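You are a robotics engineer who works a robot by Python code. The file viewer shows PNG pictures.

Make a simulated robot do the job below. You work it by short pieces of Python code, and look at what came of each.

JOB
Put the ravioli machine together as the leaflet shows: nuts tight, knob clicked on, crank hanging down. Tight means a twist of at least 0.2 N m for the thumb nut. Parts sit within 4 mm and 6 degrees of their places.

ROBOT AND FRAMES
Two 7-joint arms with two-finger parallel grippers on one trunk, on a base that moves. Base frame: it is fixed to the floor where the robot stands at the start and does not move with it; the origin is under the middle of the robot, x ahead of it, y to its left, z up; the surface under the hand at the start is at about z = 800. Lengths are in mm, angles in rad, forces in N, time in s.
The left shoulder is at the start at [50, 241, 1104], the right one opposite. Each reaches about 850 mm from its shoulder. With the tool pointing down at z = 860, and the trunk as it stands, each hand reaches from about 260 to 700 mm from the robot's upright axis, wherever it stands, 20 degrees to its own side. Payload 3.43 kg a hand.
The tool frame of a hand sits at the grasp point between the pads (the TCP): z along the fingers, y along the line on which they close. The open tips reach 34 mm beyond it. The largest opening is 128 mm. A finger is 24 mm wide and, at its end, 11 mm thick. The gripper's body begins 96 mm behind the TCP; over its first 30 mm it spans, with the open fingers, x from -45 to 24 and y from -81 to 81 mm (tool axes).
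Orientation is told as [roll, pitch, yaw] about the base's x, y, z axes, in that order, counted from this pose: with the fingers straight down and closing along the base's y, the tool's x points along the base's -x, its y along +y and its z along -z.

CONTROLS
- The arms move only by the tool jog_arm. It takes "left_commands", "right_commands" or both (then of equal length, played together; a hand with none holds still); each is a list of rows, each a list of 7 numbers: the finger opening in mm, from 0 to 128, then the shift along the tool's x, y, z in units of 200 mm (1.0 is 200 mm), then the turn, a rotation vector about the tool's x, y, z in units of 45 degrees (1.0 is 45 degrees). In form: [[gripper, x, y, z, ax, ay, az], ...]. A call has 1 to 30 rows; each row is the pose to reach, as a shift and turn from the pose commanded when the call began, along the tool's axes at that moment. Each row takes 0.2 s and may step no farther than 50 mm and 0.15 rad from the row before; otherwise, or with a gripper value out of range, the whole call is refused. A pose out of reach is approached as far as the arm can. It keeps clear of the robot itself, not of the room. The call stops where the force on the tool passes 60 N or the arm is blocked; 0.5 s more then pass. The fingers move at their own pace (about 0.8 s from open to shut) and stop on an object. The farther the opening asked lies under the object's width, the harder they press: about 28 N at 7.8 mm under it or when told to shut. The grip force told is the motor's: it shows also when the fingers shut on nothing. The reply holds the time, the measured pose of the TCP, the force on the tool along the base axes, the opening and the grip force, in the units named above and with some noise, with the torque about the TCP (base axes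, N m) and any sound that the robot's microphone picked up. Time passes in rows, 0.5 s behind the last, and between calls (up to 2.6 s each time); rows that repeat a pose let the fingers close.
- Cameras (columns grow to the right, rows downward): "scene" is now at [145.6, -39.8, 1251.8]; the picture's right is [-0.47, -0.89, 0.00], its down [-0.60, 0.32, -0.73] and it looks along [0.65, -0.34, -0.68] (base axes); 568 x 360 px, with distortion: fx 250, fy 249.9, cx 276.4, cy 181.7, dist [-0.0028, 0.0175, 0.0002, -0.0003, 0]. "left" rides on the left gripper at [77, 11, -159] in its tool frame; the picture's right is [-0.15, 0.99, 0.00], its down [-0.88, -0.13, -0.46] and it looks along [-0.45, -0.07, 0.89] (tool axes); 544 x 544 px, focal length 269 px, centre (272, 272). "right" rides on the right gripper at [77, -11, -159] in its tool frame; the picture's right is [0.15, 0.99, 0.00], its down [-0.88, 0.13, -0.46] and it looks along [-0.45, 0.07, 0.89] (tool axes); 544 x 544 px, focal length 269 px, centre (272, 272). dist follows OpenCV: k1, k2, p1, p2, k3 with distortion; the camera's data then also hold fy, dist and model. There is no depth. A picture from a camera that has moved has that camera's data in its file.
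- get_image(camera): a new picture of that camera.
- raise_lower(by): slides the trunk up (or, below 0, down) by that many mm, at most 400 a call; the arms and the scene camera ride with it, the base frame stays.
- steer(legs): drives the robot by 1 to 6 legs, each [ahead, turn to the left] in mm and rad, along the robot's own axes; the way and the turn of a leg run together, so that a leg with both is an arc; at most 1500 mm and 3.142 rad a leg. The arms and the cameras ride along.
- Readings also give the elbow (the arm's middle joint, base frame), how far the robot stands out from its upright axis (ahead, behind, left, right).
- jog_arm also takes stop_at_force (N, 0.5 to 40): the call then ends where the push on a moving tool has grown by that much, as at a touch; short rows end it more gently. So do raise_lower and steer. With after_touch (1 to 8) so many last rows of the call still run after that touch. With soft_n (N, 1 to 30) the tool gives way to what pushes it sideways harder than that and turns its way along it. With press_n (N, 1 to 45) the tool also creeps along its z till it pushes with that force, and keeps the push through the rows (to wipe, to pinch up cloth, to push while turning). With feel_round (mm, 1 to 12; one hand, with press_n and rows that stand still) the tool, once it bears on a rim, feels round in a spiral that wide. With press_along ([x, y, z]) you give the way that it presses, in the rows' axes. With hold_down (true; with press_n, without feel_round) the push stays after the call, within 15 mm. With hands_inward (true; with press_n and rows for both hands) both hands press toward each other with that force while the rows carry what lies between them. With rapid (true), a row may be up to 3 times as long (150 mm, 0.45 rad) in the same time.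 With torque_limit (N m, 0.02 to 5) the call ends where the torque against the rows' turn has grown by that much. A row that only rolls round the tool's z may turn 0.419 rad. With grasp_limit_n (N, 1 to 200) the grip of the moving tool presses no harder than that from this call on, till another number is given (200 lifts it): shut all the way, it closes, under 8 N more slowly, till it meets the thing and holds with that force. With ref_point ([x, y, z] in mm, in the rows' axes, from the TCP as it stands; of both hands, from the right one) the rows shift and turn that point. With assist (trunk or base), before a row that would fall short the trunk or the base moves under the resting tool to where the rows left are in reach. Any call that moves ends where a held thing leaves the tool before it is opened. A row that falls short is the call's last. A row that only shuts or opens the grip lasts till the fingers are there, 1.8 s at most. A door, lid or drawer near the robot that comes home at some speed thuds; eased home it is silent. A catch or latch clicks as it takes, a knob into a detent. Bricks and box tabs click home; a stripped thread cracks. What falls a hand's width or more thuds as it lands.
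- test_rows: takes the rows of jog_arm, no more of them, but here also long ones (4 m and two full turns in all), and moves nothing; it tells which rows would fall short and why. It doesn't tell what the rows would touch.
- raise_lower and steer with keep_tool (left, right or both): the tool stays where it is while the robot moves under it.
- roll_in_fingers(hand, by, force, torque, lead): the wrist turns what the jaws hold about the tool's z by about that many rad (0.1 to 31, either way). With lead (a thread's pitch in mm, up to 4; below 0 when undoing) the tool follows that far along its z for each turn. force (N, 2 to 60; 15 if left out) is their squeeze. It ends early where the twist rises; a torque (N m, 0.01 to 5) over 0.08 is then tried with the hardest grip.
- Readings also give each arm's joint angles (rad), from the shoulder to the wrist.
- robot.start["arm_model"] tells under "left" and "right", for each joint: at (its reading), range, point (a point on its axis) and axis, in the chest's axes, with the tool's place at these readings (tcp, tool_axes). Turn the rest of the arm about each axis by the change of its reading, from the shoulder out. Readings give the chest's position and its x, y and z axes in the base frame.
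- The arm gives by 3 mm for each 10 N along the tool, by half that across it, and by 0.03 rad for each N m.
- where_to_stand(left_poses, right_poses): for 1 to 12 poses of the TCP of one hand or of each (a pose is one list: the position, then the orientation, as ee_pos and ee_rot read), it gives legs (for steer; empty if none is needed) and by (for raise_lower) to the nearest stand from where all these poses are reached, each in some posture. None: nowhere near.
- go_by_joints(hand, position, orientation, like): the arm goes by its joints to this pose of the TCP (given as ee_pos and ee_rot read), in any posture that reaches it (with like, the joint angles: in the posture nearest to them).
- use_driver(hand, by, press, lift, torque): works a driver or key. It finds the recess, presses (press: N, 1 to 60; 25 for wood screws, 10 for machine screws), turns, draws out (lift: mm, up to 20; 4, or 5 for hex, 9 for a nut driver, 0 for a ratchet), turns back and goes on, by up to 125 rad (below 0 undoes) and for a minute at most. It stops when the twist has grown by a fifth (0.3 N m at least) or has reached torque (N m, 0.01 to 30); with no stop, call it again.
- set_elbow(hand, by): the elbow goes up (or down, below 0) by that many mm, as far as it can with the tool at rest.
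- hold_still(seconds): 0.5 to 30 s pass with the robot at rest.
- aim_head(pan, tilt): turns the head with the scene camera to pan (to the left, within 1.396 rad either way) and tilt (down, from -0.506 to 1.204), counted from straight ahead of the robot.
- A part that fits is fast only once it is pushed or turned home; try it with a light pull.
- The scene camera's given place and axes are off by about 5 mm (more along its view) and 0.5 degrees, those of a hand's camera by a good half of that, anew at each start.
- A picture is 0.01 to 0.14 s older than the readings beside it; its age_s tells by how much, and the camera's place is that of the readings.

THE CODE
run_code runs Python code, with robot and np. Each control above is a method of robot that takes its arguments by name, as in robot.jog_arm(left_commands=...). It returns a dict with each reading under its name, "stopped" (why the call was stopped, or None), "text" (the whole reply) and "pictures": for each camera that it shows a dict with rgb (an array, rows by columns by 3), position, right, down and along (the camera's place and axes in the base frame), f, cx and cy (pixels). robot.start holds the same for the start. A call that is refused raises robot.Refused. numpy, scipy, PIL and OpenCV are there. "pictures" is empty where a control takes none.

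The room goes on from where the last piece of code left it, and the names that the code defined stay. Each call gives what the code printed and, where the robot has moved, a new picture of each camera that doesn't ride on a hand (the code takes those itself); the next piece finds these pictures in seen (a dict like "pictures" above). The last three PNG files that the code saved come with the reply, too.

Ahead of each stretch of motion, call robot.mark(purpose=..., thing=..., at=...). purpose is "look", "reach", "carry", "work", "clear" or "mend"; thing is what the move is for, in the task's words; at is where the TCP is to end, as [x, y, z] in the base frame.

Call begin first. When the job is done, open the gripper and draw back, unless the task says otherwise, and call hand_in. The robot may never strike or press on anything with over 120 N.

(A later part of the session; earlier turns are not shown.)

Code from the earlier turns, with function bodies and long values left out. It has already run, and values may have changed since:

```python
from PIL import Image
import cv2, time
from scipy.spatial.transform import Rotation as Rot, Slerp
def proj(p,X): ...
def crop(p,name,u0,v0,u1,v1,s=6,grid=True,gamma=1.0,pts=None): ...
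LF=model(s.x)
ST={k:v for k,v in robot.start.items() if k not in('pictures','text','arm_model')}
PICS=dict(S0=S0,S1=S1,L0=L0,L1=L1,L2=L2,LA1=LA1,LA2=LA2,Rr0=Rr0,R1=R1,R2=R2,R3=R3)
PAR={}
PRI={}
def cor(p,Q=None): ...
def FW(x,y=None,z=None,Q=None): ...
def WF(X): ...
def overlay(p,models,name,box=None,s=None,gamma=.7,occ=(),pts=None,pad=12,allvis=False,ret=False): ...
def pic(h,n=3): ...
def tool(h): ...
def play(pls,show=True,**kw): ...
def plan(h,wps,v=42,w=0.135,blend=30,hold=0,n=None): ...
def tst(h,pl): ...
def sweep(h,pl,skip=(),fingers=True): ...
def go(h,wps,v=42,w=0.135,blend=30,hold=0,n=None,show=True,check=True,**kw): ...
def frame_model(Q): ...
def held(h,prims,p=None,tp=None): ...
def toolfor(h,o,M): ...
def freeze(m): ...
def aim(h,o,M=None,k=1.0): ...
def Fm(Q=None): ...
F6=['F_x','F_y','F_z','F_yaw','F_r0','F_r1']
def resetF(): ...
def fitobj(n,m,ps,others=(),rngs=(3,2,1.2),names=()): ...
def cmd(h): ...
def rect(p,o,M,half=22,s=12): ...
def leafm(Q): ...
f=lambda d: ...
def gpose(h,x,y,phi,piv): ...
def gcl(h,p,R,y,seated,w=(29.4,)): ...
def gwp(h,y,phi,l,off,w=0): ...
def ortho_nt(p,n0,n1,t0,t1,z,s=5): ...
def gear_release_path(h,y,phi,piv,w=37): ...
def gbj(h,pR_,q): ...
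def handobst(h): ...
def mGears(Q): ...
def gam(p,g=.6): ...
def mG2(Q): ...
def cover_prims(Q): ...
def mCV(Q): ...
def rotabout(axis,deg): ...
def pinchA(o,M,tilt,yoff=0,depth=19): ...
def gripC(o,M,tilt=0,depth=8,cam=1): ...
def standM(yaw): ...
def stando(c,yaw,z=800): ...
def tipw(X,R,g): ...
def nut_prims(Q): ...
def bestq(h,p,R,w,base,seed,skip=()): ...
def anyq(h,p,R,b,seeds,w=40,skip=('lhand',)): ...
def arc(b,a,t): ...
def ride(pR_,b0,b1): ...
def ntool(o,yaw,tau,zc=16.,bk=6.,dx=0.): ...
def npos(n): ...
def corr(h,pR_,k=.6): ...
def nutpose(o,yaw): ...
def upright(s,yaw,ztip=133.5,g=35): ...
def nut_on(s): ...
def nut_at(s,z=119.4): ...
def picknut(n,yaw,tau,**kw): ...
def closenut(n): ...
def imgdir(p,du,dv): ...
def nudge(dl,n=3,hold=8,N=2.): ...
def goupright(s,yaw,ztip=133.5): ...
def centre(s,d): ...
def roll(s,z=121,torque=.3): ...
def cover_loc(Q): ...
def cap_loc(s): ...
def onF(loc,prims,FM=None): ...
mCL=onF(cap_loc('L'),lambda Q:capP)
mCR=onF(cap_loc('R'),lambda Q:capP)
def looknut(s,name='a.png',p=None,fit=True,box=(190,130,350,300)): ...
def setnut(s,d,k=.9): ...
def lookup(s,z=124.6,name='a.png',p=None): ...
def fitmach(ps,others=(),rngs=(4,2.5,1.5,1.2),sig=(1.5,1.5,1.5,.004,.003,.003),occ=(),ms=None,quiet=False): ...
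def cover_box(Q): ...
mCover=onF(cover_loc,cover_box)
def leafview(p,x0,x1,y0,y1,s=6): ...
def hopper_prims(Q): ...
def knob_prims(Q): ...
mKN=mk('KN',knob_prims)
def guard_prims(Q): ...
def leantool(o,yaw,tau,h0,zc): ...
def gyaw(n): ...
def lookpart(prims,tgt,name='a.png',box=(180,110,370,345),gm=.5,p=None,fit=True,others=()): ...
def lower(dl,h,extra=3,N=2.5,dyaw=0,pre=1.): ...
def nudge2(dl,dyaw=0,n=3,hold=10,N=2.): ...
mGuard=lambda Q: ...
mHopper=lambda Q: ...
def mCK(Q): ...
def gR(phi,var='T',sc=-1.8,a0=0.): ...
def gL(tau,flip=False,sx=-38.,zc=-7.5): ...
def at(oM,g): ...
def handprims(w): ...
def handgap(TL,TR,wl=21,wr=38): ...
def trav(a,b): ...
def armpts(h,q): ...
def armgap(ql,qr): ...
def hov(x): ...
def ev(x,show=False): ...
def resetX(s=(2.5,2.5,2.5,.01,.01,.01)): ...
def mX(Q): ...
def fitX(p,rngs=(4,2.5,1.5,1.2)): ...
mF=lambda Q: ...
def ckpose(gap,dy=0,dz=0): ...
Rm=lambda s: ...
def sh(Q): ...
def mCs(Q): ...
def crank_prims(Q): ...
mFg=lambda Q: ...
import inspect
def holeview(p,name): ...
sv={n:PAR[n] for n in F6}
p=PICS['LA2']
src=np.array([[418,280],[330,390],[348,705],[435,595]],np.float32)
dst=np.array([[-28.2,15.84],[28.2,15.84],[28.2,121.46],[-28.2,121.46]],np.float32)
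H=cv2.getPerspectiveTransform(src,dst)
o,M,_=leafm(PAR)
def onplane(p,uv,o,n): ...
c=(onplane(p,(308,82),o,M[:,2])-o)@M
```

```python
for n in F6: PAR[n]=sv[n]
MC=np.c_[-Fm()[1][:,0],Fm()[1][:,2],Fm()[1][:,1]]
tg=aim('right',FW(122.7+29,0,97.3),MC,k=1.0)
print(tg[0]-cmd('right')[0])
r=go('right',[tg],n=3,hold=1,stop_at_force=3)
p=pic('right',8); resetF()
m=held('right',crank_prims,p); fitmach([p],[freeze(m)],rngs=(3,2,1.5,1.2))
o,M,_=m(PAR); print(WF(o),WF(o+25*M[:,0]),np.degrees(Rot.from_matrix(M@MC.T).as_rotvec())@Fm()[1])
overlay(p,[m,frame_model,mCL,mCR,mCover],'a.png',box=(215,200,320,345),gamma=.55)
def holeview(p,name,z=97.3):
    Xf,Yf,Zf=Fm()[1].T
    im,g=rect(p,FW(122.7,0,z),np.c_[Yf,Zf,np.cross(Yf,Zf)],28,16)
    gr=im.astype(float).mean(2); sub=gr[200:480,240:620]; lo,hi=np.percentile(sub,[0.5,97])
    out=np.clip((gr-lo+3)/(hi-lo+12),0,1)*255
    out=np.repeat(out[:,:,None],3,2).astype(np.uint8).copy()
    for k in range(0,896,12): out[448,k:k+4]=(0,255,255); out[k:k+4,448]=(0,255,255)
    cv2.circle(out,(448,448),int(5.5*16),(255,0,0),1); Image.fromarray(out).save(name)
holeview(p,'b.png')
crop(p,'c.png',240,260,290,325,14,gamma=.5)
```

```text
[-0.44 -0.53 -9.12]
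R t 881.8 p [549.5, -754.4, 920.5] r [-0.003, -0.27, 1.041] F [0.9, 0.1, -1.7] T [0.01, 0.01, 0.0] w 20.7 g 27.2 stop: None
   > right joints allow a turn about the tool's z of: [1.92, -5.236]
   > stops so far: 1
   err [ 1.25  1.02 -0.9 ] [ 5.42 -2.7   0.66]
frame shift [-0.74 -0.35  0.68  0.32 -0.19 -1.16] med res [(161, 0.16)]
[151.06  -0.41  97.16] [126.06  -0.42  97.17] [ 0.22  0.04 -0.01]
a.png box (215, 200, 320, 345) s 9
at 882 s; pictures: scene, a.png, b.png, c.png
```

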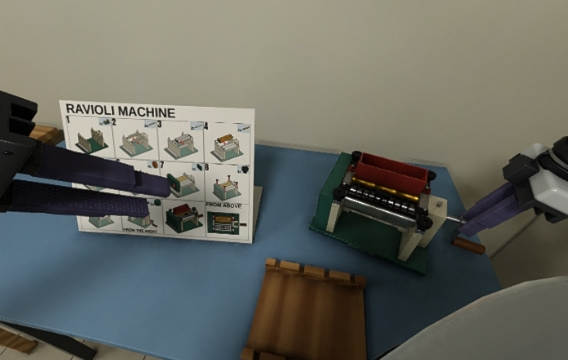

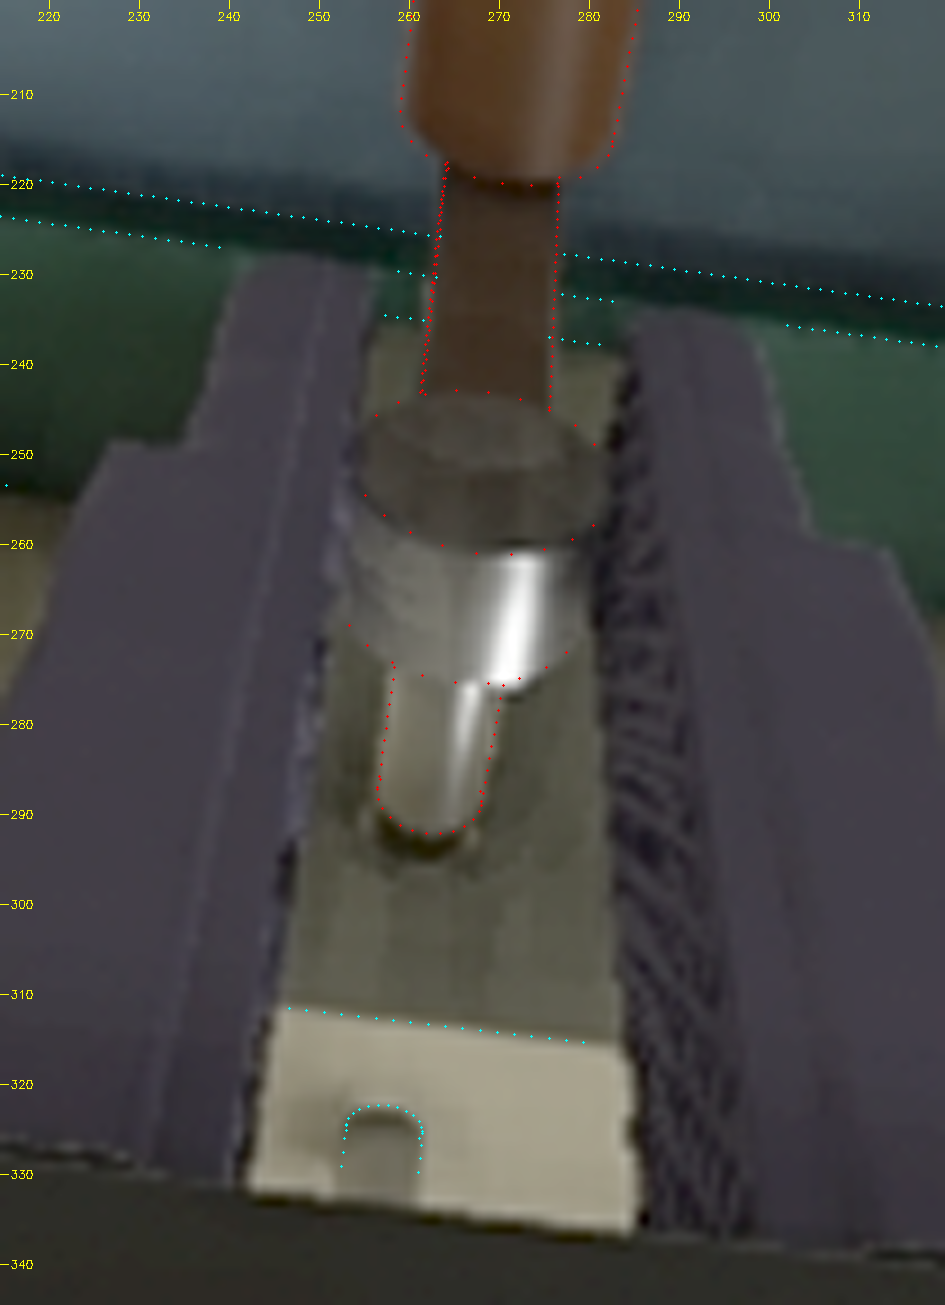

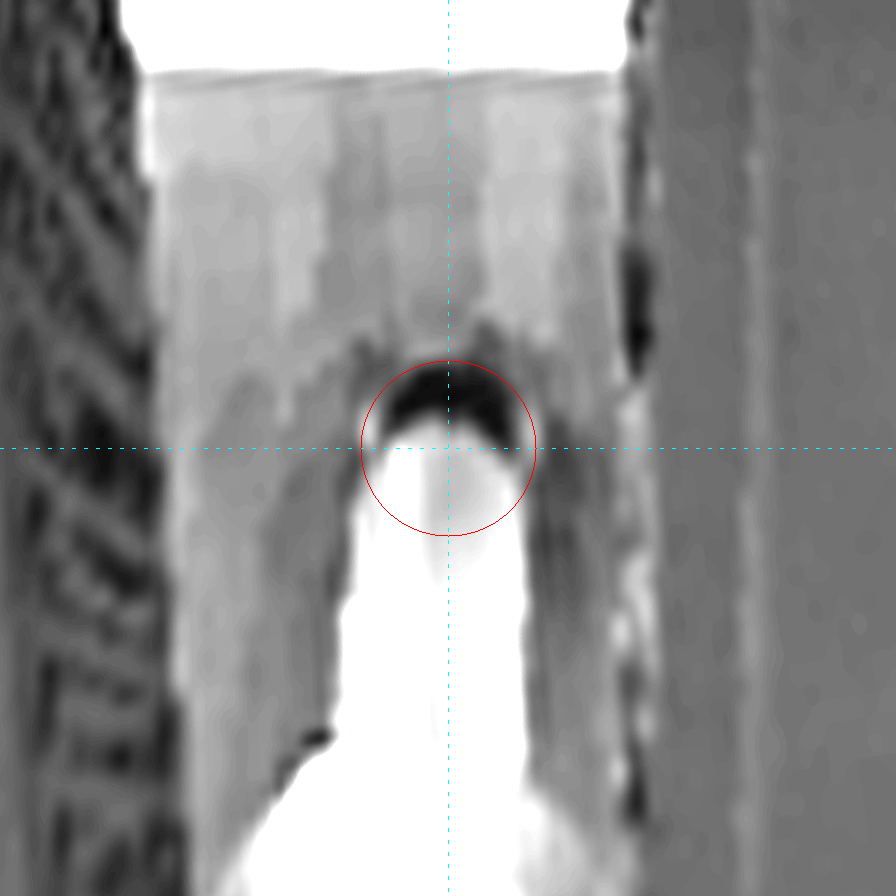

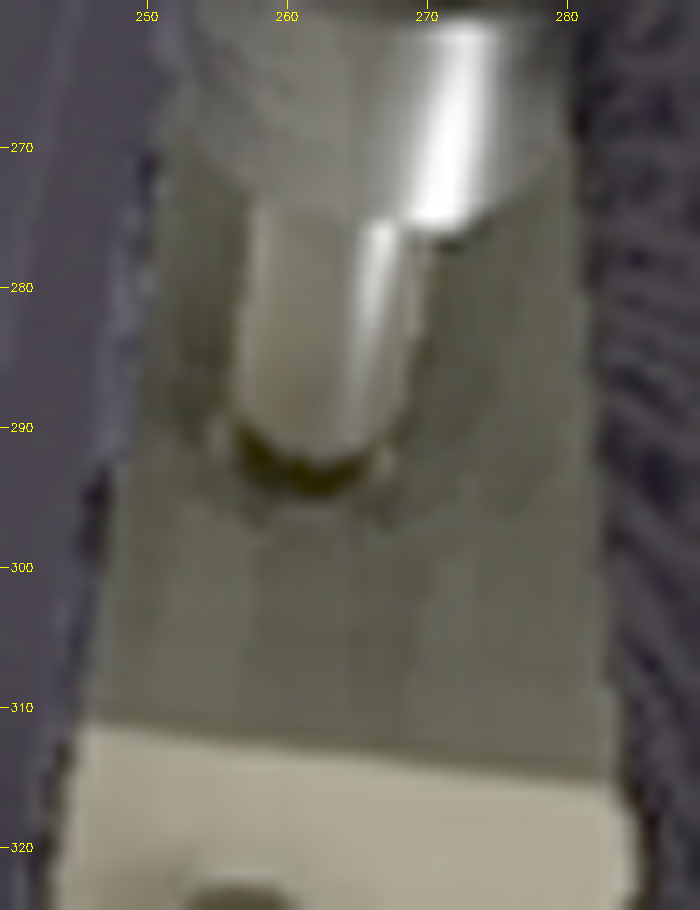

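```python
def ckpose(gap,dy=0,dz=0): return toolfor('right',FW(122.7+gap,dy,97.3+dz),np.c_[-Fm()[1][:,0],Fm()[1][:,2],Fm()[1][:,1]])
Xf,Yf,Zf=Fm()[1].T
pc,Rc=cmd('right'); P0=tool('right')[0].copy()
pl=plan('right',[(pc+.3*Yf-2*Xf,Rc),(pc+.3*Yf-31*Xf,Rc)],v=3.5,blend=.5)
print(len(pl),tst('right',pl)); print(sweep('right',pl[:-1]))
robot.mark(purpose='work',thing='crank',at=[float(x) for x in ckpose(0)[0]])
r=play({'right':pl},stop_at_force=3)
print('moved',(tool('right')[0]-P0)@Fm()[1])
p=pic('right',4); resetF()
m=held('right',crank_prims,p); fitmach([p],[freeze(m)],rngs=(3,2,1.5,1.2))
o,M,_=m(PAR); print(WF(o),WF(o+25*M[:,0]),np.degrees(Rot.from_matrix(M@MC.T).as_rotvec())@Fm()[1])
overlay(p,[m,frame_model,mCL,mCR,mCover],'a.png',box=(200,135,340,345),gamma=.55)
```

```text
11 every row is in reach
{'leaflet': 393.1, 'lstand': 401.7, 'frame': 1.0, 'wall': 209.0, 'table': 85.9, 'r2': 38.2, 'r1': 51.7, 'r3': 38.5, 'r4': 52.2, 'capR': 38.9, 'capL': 197.5, 'rack': 197.6, 'gears': 212.8, 'knob': 200.7, 'hopper': 43.7, 'guard': 42.7, 'cover': 213.1, 'nRR': 63.9, 'nFR': 63.0, 'nFL': 205.3, 'nRL': 205.7}
R t 883.3 p [552.5, -749.4, 920.3] r [-0.003, -0.268, 1.041] F [-0.1, -1.4, -0.5] T [0.0, -0.01, 0.02] w 20.7 g 27.5 stop: stopped in row 5 (right hand): the force on the tool changed by as much as was asked; the commanded pose now lies on the row's line, as far along as the tool got
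   > right joints allow a turn about the tool's z of: [1.92, -5.411]
   > stops so far: 1
   > stopped in row 5 (right hand): the force on the tool changed by as much as was asked; the commanded pose now lies on the row's line, as far along as the tool got
moved [-4.49  1.26 -0.53]
Traceback (most recent call last):
  File "code309", line 10, in <module>
    m=held('right',crank_prims,p); fitmach([p],[freeze(m)],rngs=(3,2,1.5,1.2))
                                   ~~~~~~~^^^^^^^^^^^^^^^^^^^^^^^^^^^^^^^^^^^^
  File "code250", line 7, in fitmach
    if not quiet: print('frame shift',np.array([PAR[n]-F0[n] for n in F6])*[1,1,1,1000,1000,1000],'med res',[(len(e['ii']),float(np.median(np.abs(edge_res([e],PAR)*e['sig'])).round(2))) for e in ES])
                                                                                                                                                  ~~~~~~~~^^^^^^^^^
  File "code23", line 94, in edge_res
    return np.concatenate(out)
           ~~~~~~~~~~~~~~^^^^^
ValueError: need at least one array to concatenate
at 883 s; pictures: scene
```

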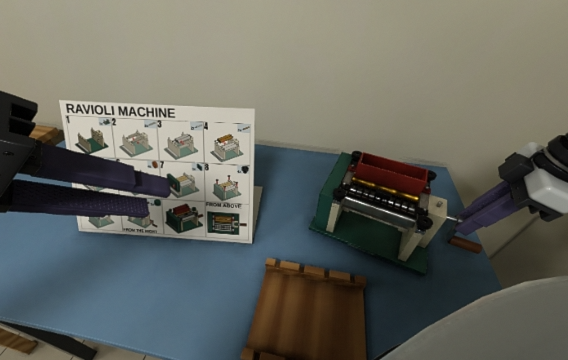

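```python
def cklook(name='a.png',box=(215,200,320,345),n=6):
    global p,m
    p=pic('right',n); resetF()
    m=held('right',crank_prims,p); fitmach([p],[freeze(m)],rngs=(3,2,1.5,1.2),ms=[frame_model])
    o,M,_=m(PAR); print('hub',WF(o),'tip',WF(o+25*M[:,0]),'ang',np.degrees(Rot.from_matrix(M@MC.T).as_rotvec())@Fm()[1])
    if name: overlay(p,[m,frame_model],name,box=box,gamma=.55)
cklook(); holeview(p,'b.png'); crop(p,'c.png',240,260,290,325,14,gamma=.5)
print(ST['right_contact_force'], np.array(ST['right_contact_force'])@Fm()[1], cmd('right')[0]-tool('right')[0])
```

```text
frame shift [-0.51 -1.69  0.06  1.12  0.45 -1.33] med res [(186, 0.19)]
hub [145.54  -0.09  97.2 ] tip [120.54  -0.07  97.19] ang [ 0.32 -0.02 -0.01]
a.png box (215, 200, 320, 345) s 9
[-0.1, -1.4, -0.5] [ 1.26  0.61 -0.5 ] [-0.93 -0.19 -0.09]
at 883 s; pictures: a.png, b.png, c.png
```

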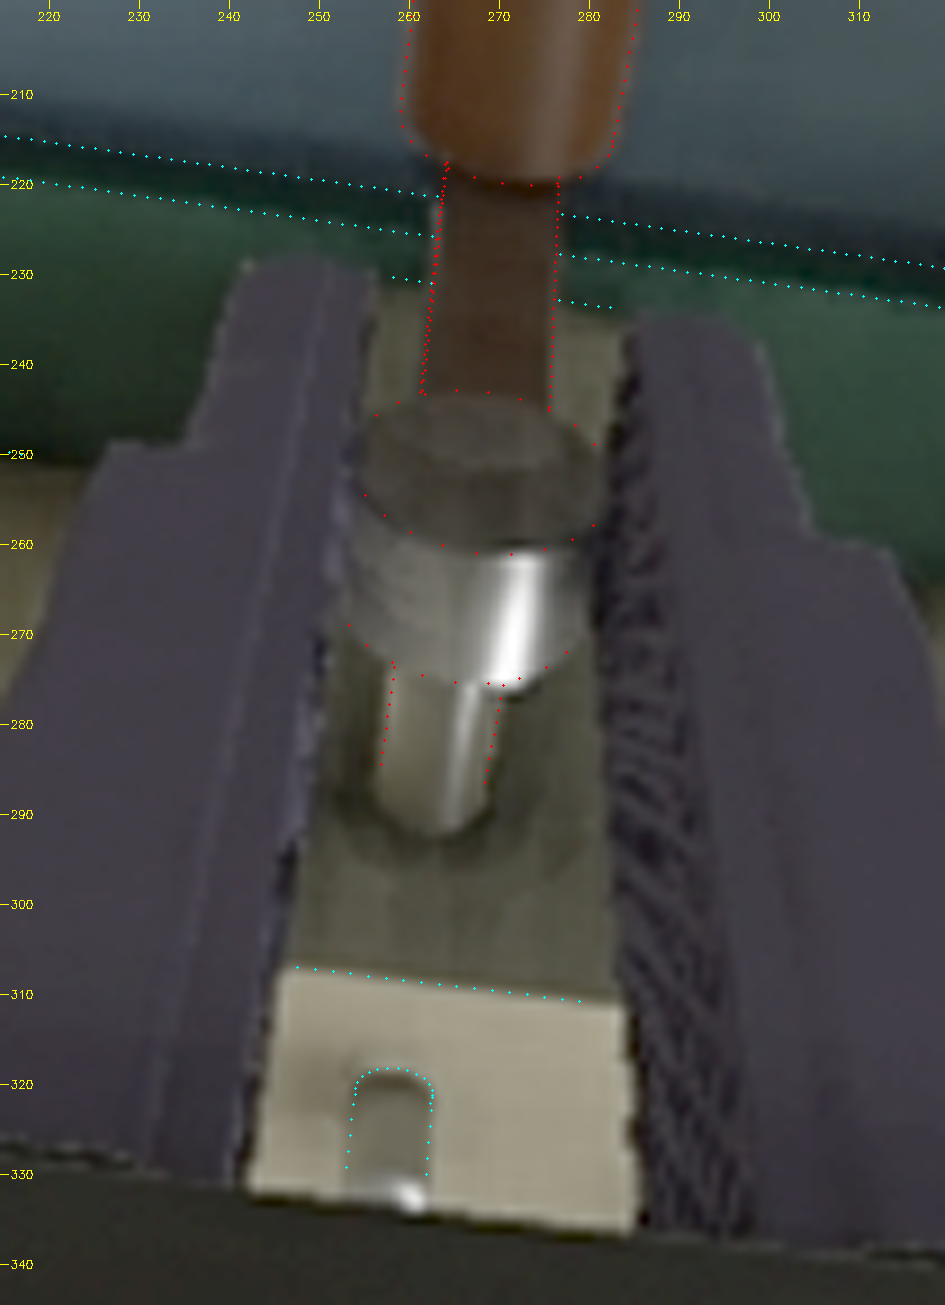

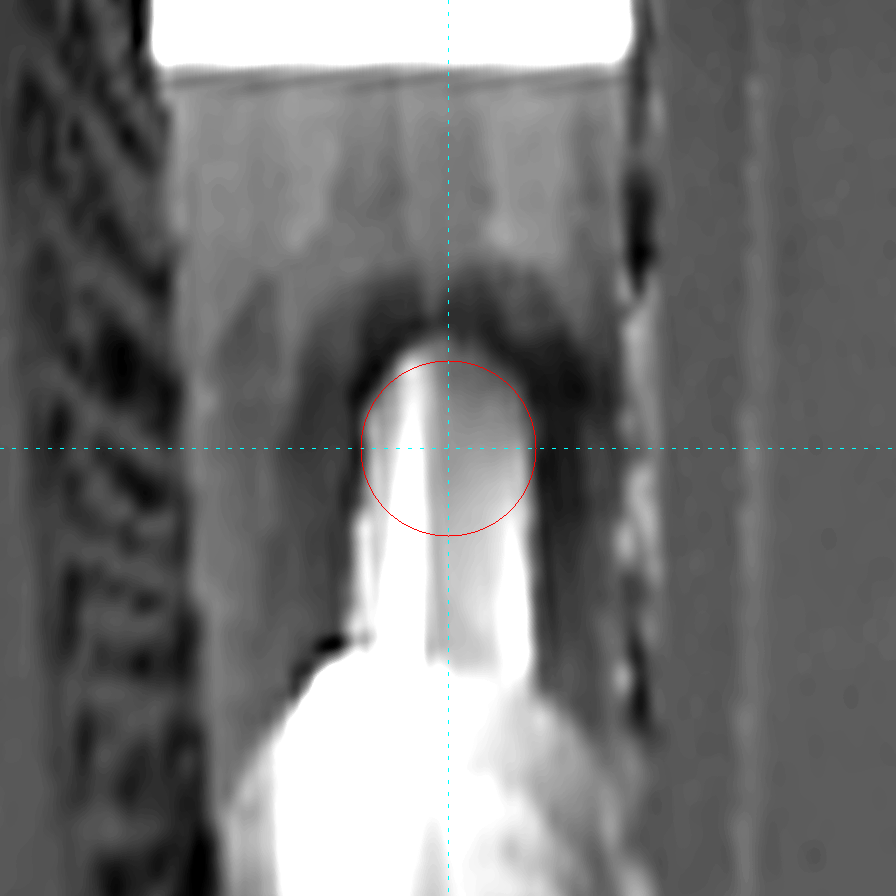

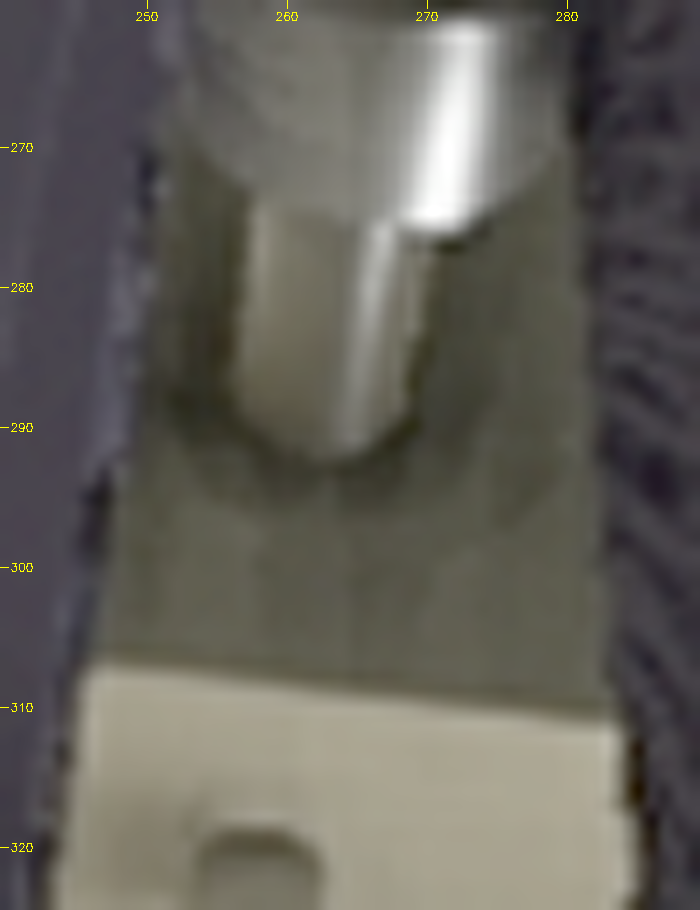

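```python
def cknudge(dy,dz,n=4,hold=10,N=3.):
    Xf,Yf,Zf=Fm()[1].T
    pc,Rc=cmd('right'); P0=tool('right')[0].copy()
    pl=plan('right',[(pc+dy*Yf+dz*Zf,Rc)],n=n,hold=hold)
    r=play({'right':pl},press_n=N,press_along=[float(x) for x in Rc.T@-Xf]); print('moved',(tool('right')[0]-P0)@Fm()[1],'F',np.array(ST['right_contact_force'])@Fm()[1])
cknudge(0,-1.9)
cklook(box=(200,135,340,345)); crop(p,'c.png',240,235,290,325,12,gamma=.5)
```

```text
R t 886.2 p [551.6, -749.5, 918.9] r [-0.003, -0.269, 1.039] F [-0.5, -2.4, 0.1] T [0.0, 0.0, -0.02] w 20.7 g 27.6 stop: None
   > right joints allow a turn about the tool's z of: [1.92, -5.411]
   > stops so far: 1
moved [-0.07 -1.4  -0.18] F [2.33 0.76 0.1 ]
frame shift [-1.82 -0.85  0.85  0.48  0.   -1.63] med res [(190, 0.2)]
hub [145.59   0.14  96.16] tip [120.59   0.14  96.11] ang [ 0.29 -0.11 -0.01]
a.png box (200, 135, 340, 345) s 6
at 886 s; pictures: scene, a.png, c.png
```

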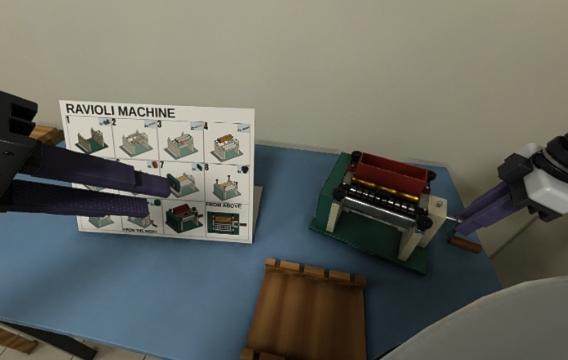

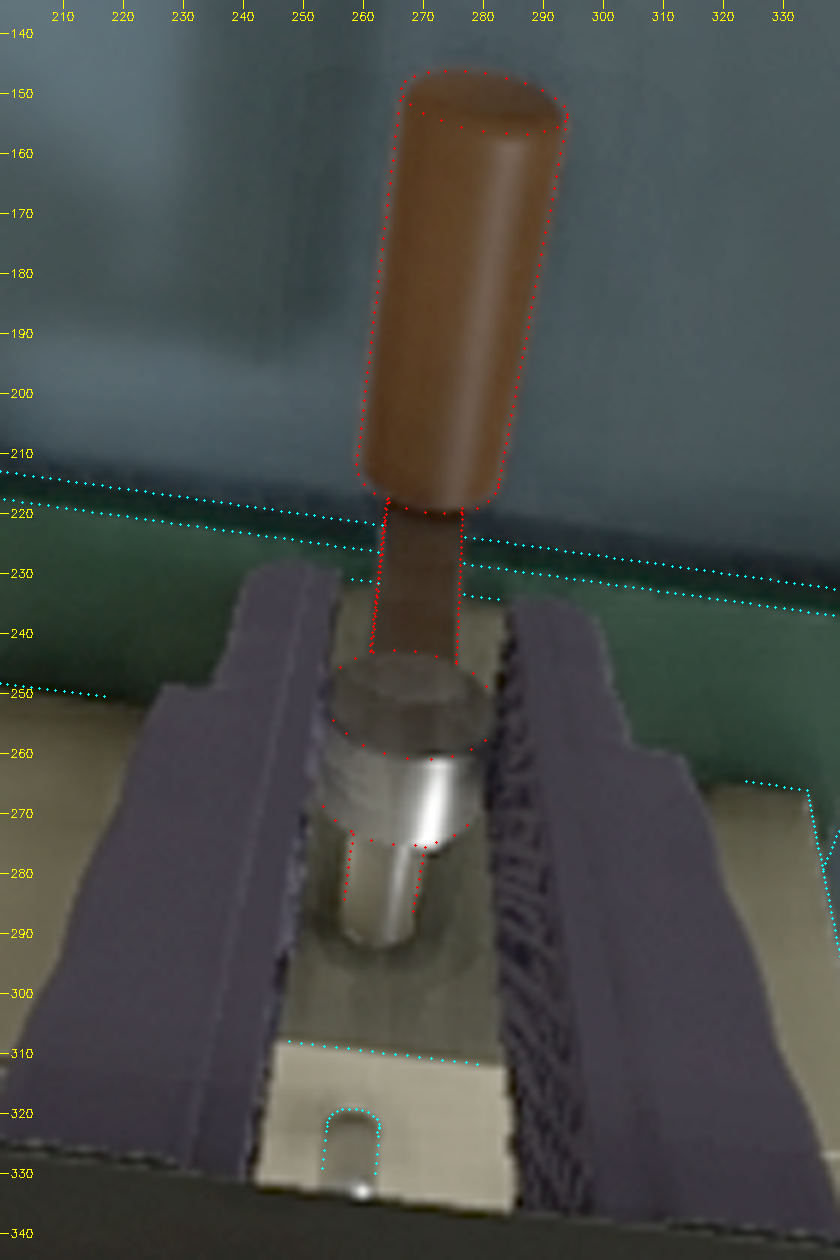

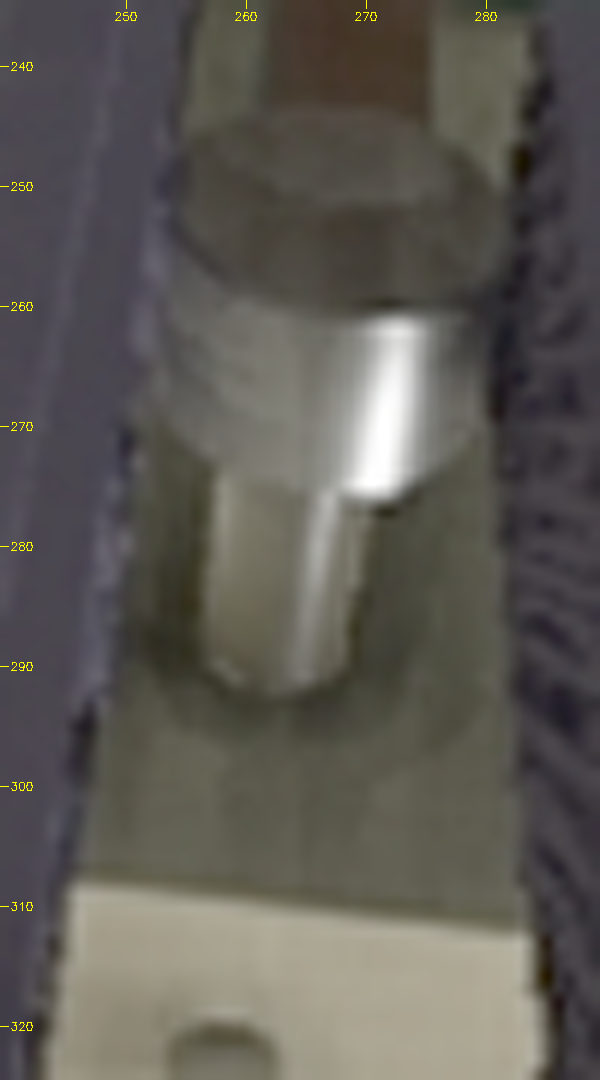

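```python
holeview(p,'b.png')
def prof(p,ys=(-1,1)):
    Xf,Yf,Zf=Fm()[1].T
    im,g=rect(p,FW(122.7,0,97.3),np.c_[Yf,Zf,np.cross(Yf,Zf)],28,16); gr=im.astype(float).mean(2)
    return gr
G={}
for n in list(PICS)[-6:]:
    q=PICS[n]
    if q.get('cam')!='right': continue
    resetF(); mm=held('right',crank_prims,q); fitmach([q],[freeze(mm)],rngs=(3,2,1.5,1.2),ms=[frame_model],quiet=True)
    gr=prof(q); col=gr[:,432:464].mean(1); z=97.3+(448-np.arange(896))/16
    print(n,WF(mm(PAR)[0]))
    print('  top edge',z[np.argmax(np.abs(np.diff(col[:150])))].round(2))
    print('  ',[(round(z[i],1),round(col[i],1)) for i in range(304,440,8)])
    G[n]=gr
```

```text
R216 [150.95  -0.13 106.49]
  top edge 121.68
   [(np.float64(106.3), np.float64(45.0)), (np.float64(105.8), np.float64(44.2)), (np.float64(105.3), np.float64(43.7)), (np.float64(104.8), np.float64(43.7)), (np.float64(104.3), np.float64(44.2)), (np.float64(103.8), np.float64(44.9)), (np.float64(103.3), np.float64(45.8)), (np.float64(102.8), np.float64(46.4)), (np.float64(102.3), np.float64(47.4)), (np.float64(101.8), np.float64(48.3)), (np.float64(101.3), np.float64(49.4)), (np.float64(100.8), np.float64(50.3)), (np.float64(100.3), np.float64(50.7)), (np.float64(99.8), np.float64(51.9)), (np.float64(99.3), np.float64(53.0)), (np.float64(98.8), np.float64(54.0)), (np.float64(98.3), np.float64(54.7))]
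R217 [151.06  -0.41  97.16]
  top edge 121.55
   [(np.float64(106.3), np.float64(26.5)), (np.float64(105.8), np.float64(25.5)), (np.float64(105.3), np.float64(25.7)), (np.float64(104.8), np.float64(26.8)), (np.float64(104.3), np.float64(27.9)), (np.float64(103.8), np.float64(29.3)), (np.float64(103.3), np.float64(26.4)), (np.float64(102.8), np.float64(19.3)), (np.float64(102.3), np.float64(11.0)), (np.float64(101.8), np.float64(6.1)), (np.float64(101.3), np.float64(4.8)), (np.float64(100.8), np.float64(3.8)), (np.float64(100.3), np.float64(4.0)), (np.float64(99.8), np.float64(8.2)), (np.float64(99.3), np.float64(14.8)), (np.float64(98.8), np.float64(24.1)), (np.float64(98.3), np.float64(32.5))]
R218 [145.55  -0.08  97.21]
  top edge 121.86
   [(np.float64(106.3), np.float64(16.0)), (np.float64(105.8), np.float64(14.1)), (np.float64(105.3), np.float64(13.1)), (np.float64(104.8), np.float64(14.7)), (np.float64(104.3), np.float64(18.3)), (np.float64(103.8), np.float64(22.7)), (np.float64(103.3), np.float64(25.2)), (np.float64(102.8), np.float64(27.0)), (np.float64(102.3), np.float64(28.1)), (np.float64(101.8), np.float64(28.6)), (np.float64(101.3), np.float64(29.9)), (np.float64(100.8), np.float64(31.3)), (np.float64(100.3), np.float64(32.3)), (np.float64(99.8), np.float64(32.6)), (np.float64(99.3), np.float64(33.2)), (np.float64(98.8), np.float64(33.7)), (np.float64(98.3), np.float64(34.5))]
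R219 [145.54  -0.09  97.2 ]
  top edge 121.86
   [(np.float64(106.3), np.float64(15.6)), (np.float64(105.8), np.float64(13.9)), (np.float64(105.3), np.float64(13.1)), (np.float64(104.8), np.float64(14.5)), (np.float64(104.3), np.float64(17.8)), (np.float64(103.8), np.float64(22.0)), (np.float64(103.3), np.float64(24.8)), (np.float64(102.8), np.float64(26.7)), (np.float64(102.3), np.float64(27.6)), (np.float64(101.8), np.float64(28.0)), (np.float64(101.3), np.float64(29.4)), (np.float64(100.8), np.float64(31.0)), (np.float64(100.3), np.float64(32.4)), (np.float64(99.8), np.float64(33.0)), (np.float64(99.3), np.float64(33.7)), (np.float64(98.8), np.float64(34.2)), (np.float64(98.3), np.float64(34.7))]
R220 [145.59   0.14  96.16]
  top edge 121.74
   [(np.float64(106.3), np.float64(20.6)), (np.float64(105.8), np.float64(18.8)), (np.float64(105.3), np.float64(17.7)), (np.float64(104.8), np.float64(16.3)), (np.float64(104.3), np.float64(15.2)), (np.float64(103.8), np.float64(16.5)), (np.float64(103.3), np.float64(20.6)), (np.float64(102.8), np.float64(25.4)), (np.float64(102.3), np.float64(27.9)), (np.float64(101.8), np.float64(28.8)), (np.float64(101.3), np.float64(30.2)), (np.float64(100.8), np.float64(31.3)), (np.float64(100.3), np.float64(32.6)), (np.float64(99.8), np.float64(33.9)), (np.float64(99.3), np.float64(35.0)), (np.float64(98.8), np.float64(35.4)), (np.float64(98.3), np.float64(35.6))]
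at 886 s; pictures: b.png
```

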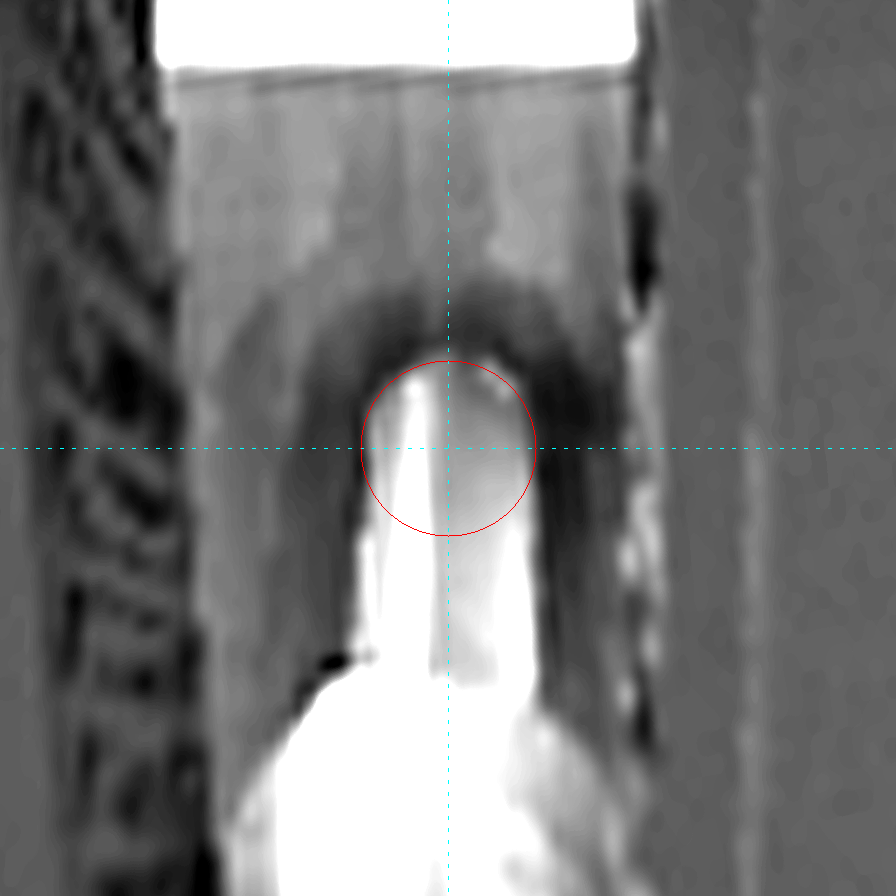

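```python
cknudge(0,-1.2,n=4,hold=12)
cklook(box=(200,135,340,345)); holeview(p,'b.png')
```

```text
R t 889.6 p [561.2, -737.6, 916.5] r [-0.003, -0.269, 1.039] F [0.3, 0.6, -1.0] T [-0.01, 0.04, 0.02] w 20.7 g 27.8 stop: None
   > right joints allow a turn about the tool's z of: [1.745, -5.411]
   > stops so far: 1
moved [-15.99   1.28  -2.9 ] F [-0.67 -0.04 -1.  ]
frame shift [-0.22 -0.89  0.27  0.35 -0.21 -0.21] med res [(224, 0.26)]
hub [130.36   0.05  94.04] tip [105.36   0.05  93.97] ang [ 0.34 -0.07 -0.03]
a.png box (200, 135, 340, 345) s 6
at 890 s; pictures: scene, a.png, b.png
```

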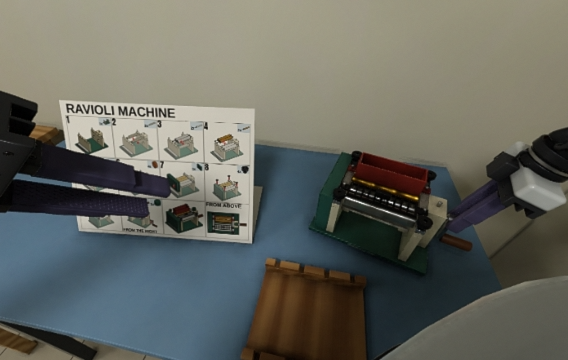

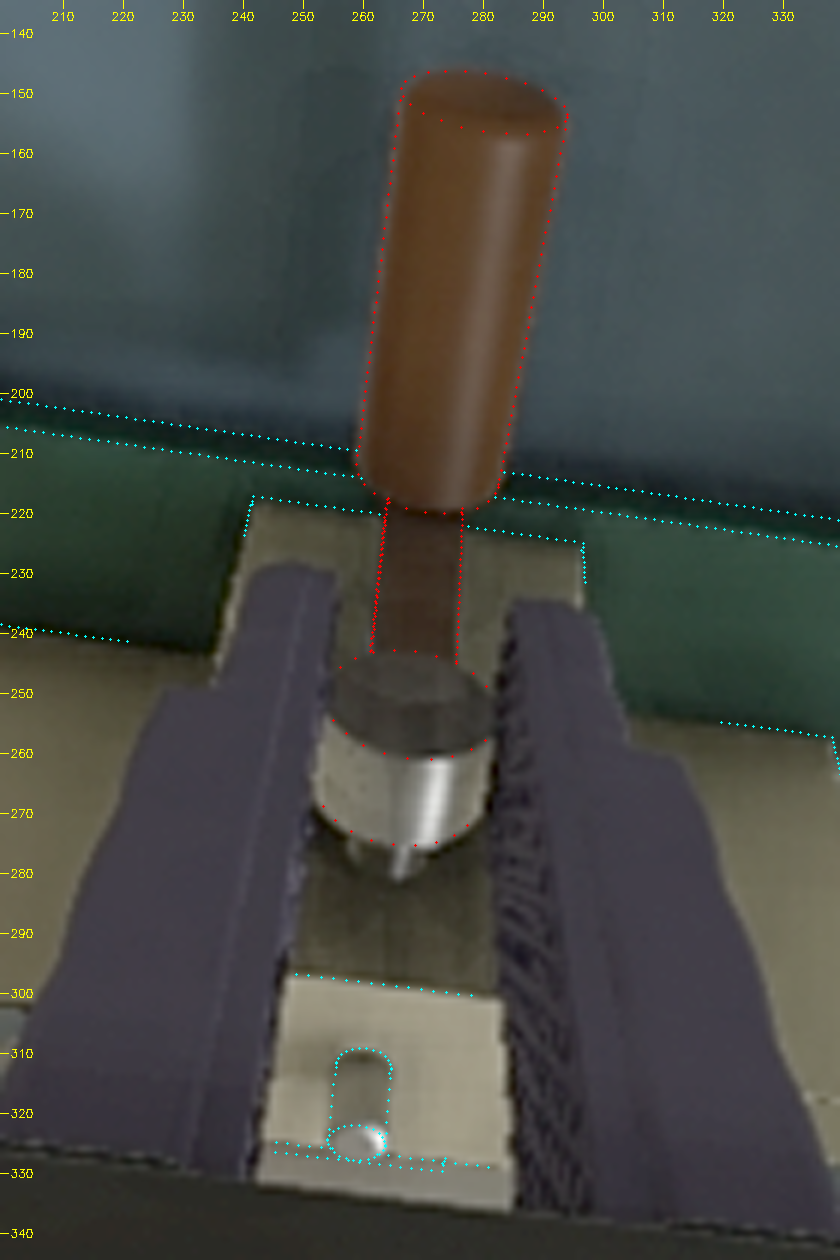

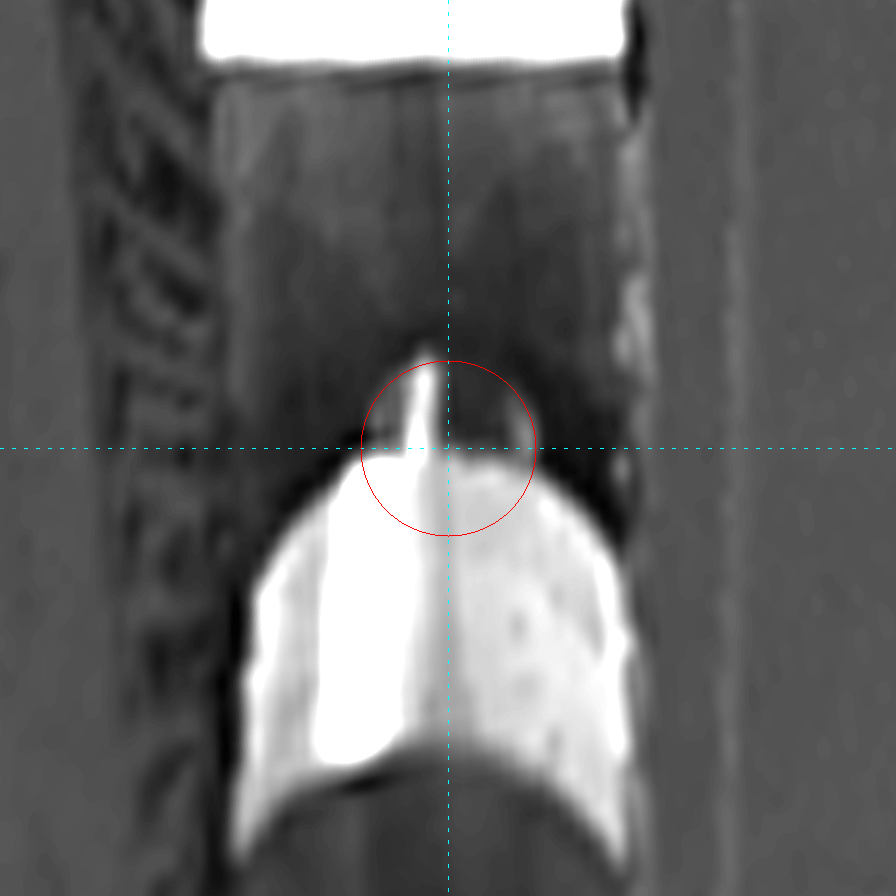

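```python
cknudge(0,0,n=1,hold=11,N=5.)
cklook(box=(200,135,340,345)); holeview(p,'b.png')
```

```text
R t 892.2 p [565.6, -727.0, 917.1] r [-0.003, -0.26, 1.04] F [-2.2, -5.7, -1.0] T [-0.18, 0.08, 0.07] w 20.7 g 27.7 stop: None
   > right joints allow a turn about the tool's z of: [1.745, -5.411]
   > stops so far: 1
moved [-9.51 -0.22  0.12] F [ 6.04  0.94 -1.  ]
frame shift [-0.68 -1.17  0.37 -0.35 -0.81  0.59] med res [(234, 0.39)]
hub [120.58   0.09  93.96] tip [95.58  0.04 93.66] ang [ 0.17 -0.57  0.04]
a.png box (200, 135, 340, 345) s 6
at 892 s; pictures: scene, a.png, b.png
```

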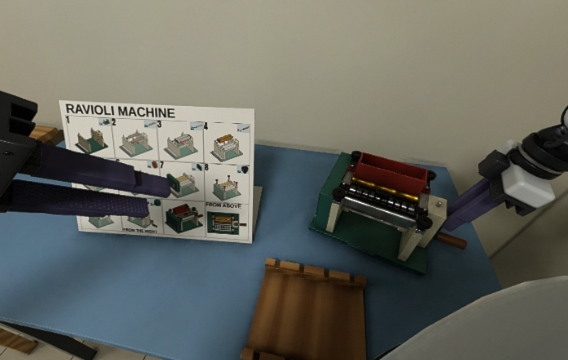

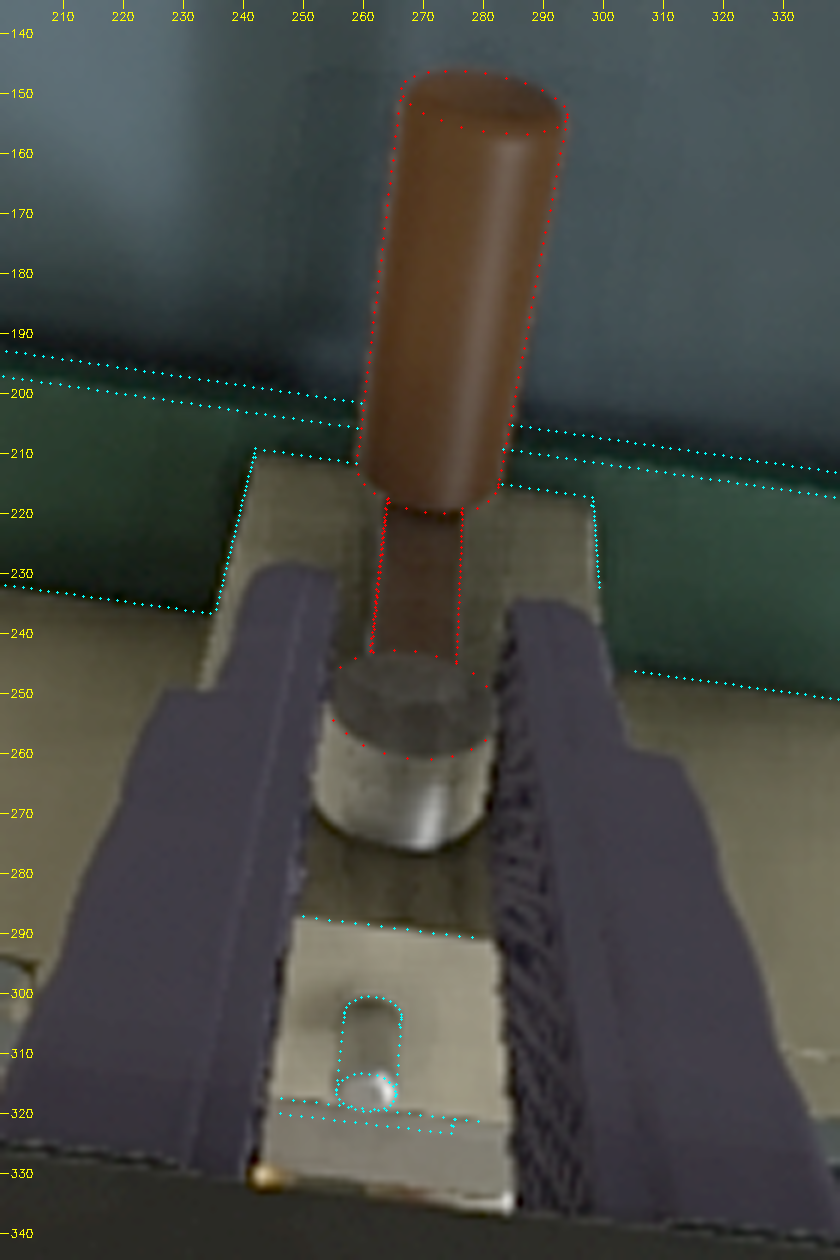

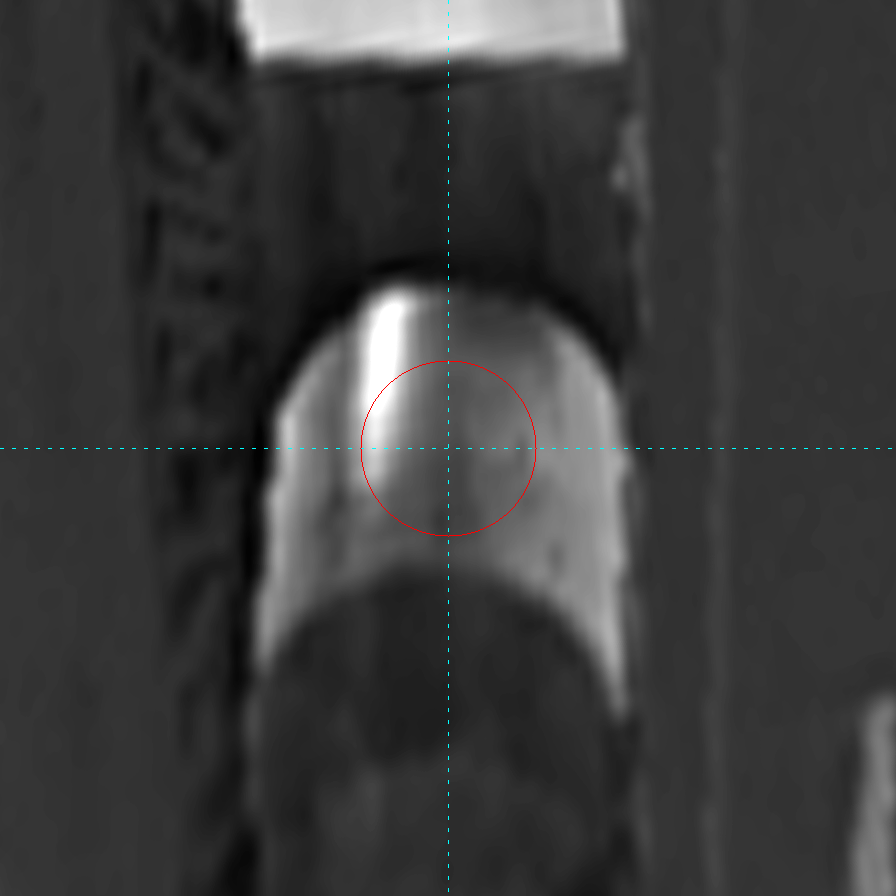

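```python
print({k:(round(PAR[k],2),PRI[k]) for k in PAR if k.startswith('KN')}); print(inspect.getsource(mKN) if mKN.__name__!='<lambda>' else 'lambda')
resetF()
ims=[]; KP=[]
for n,q in PICS.items():
    if q.get('cam')!='right' and not n.startswith('R'): continue
    pc=cor(q); X=np.array([PAR['KN_x'],PAR['KN_y'],810]); d=X-np.array(pc['position'])
    if d@np.array(pc['along'])<50: continue
    uv=proj(pc,X)
    if 20<uv[0]<524 and 20<uv[1]<300 and np.linalg.norm(d)<420: KP.append(n); print(n,uv.round(),int(np.linalg.norm(d)),(d/np.linalg.norm(d)).round(2))
```

```text
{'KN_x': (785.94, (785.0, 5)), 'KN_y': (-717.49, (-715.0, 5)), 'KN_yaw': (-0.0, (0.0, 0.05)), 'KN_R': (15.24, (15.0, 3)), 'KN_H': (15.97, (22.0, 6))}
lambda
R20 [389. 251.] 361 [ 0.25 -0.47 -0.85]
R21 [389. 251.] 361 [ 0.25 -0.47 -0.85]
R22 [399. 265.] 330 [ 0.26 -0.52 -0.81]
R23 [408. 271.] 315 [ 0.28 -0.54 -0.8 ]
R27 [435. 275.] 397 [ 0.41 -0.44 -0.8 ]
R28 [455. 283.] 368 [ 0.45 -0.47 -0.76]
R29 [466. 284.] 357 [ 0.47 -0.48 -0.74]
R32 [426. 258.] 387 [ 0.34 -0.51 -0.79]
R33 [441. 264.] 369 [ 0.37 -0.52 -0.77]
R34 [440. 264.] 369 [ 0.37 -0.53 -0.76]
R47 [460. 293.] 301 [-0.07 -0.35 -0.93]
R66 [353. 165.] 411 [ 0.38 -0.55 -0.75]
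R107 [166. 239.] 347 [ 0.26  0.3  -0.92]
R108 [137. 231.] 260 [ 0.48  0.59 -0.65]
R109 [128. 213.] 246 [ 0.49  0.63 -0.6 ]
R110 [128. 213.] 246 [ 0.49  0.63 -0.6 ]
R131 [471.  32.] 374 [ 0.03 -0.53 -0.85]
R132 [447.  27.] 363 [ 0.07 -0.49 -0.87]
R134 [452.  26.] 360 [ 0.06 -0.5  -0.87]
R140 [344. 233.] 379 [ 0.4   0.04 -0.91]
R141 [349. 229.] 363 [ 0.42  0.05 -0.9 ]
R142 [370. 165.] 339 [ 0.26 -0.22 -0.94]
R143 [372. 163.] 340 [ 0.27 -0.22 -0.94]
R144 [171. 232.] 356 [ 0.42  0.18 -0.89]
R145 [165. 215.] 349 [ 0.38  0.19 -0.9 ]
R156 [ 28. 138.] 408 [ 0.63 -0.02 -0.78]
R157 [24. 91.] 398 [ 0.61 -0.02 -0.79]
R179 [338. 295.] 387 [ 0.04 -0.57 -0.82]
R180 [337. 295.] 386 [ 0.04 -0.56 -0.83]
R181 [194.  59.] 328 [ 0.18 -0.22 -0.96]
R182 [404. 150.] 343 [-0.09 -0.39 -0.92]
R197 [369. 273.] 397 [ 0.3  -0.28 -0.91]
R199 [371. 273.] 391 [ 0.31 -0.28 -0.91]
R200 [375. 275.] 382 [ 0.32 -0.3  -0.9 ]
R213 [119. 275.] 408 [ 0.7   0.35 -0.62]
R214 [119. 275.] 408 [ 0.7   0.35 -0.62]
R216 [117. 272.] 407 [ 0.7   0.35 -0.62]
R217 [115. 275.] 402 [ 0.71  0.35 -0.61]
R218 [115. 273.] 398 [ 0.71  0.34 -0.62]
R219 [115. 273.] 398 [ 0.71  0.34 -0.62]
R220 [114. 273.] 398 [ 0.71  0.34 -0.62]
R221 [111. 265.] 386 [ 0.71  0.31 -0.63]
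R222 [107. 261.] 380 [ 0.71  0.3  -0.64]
at 892 s; pictures: none, as the robot has not moved
```

```python
resetF()
use=['R47','R108','R109','R23','R142','R144','R182','R214','R219','R222']
PRI['KN_H']=(20,6)
fitobj('KN',mKN,[gam(PICS[n],.6) for n in use],rngs=(3,2,1.5,1.2),names=['KN_R','KN_H'])
print({k:round(PAR[k],2) for k in PAR if k.startswith('KN')})
ims=[]
for n in ['R47','R109','R23','R142','R182','R222']:
    c=proj(cor(PICS[n]),np.array([PAR['KN_x'],PAR['KN_y'],810]))
    b=(int(c[0]-25),int(c[1]-25),int(c[0]+25),int(c[1]+25))
    overlay(PICS[n],[mKN],'d.png',box=b,s=9,gamma=.5); ims.append(np.array(Image.open('d.png'))[:450,:450,:3])
Image.fromarray(np.vstack([np.hstack(ims[:3]),np.hstack(ims[3:])])).save('a.png')
```

```text
cost 22.3 n 277
KN_x=784.9±0.1; KN_y=-722.3±0.1; KN_yaw=-0.0000±0.0500; KN_R=15.0±0.1; KN_H=19.5±0.2
{'KN_x': 784.91, 'KN_y': -722.34, 'KN_yaw': -0.0, 'KN_R': 15.01, 'KN_H': 19.52}
d.png box (434, 272, 484, 322) s 9
d.png box (107, 190, 157, 240) s 9
d.png box (383, 250, 433, 300) s 9
d.png box (345, 144, 395, 194) s 9
d.png box (383, 125, 433, 175) s 9
d.png box (80, 232, 130, 282) s 9
at 892 s; pictures: d.png, a.png
```

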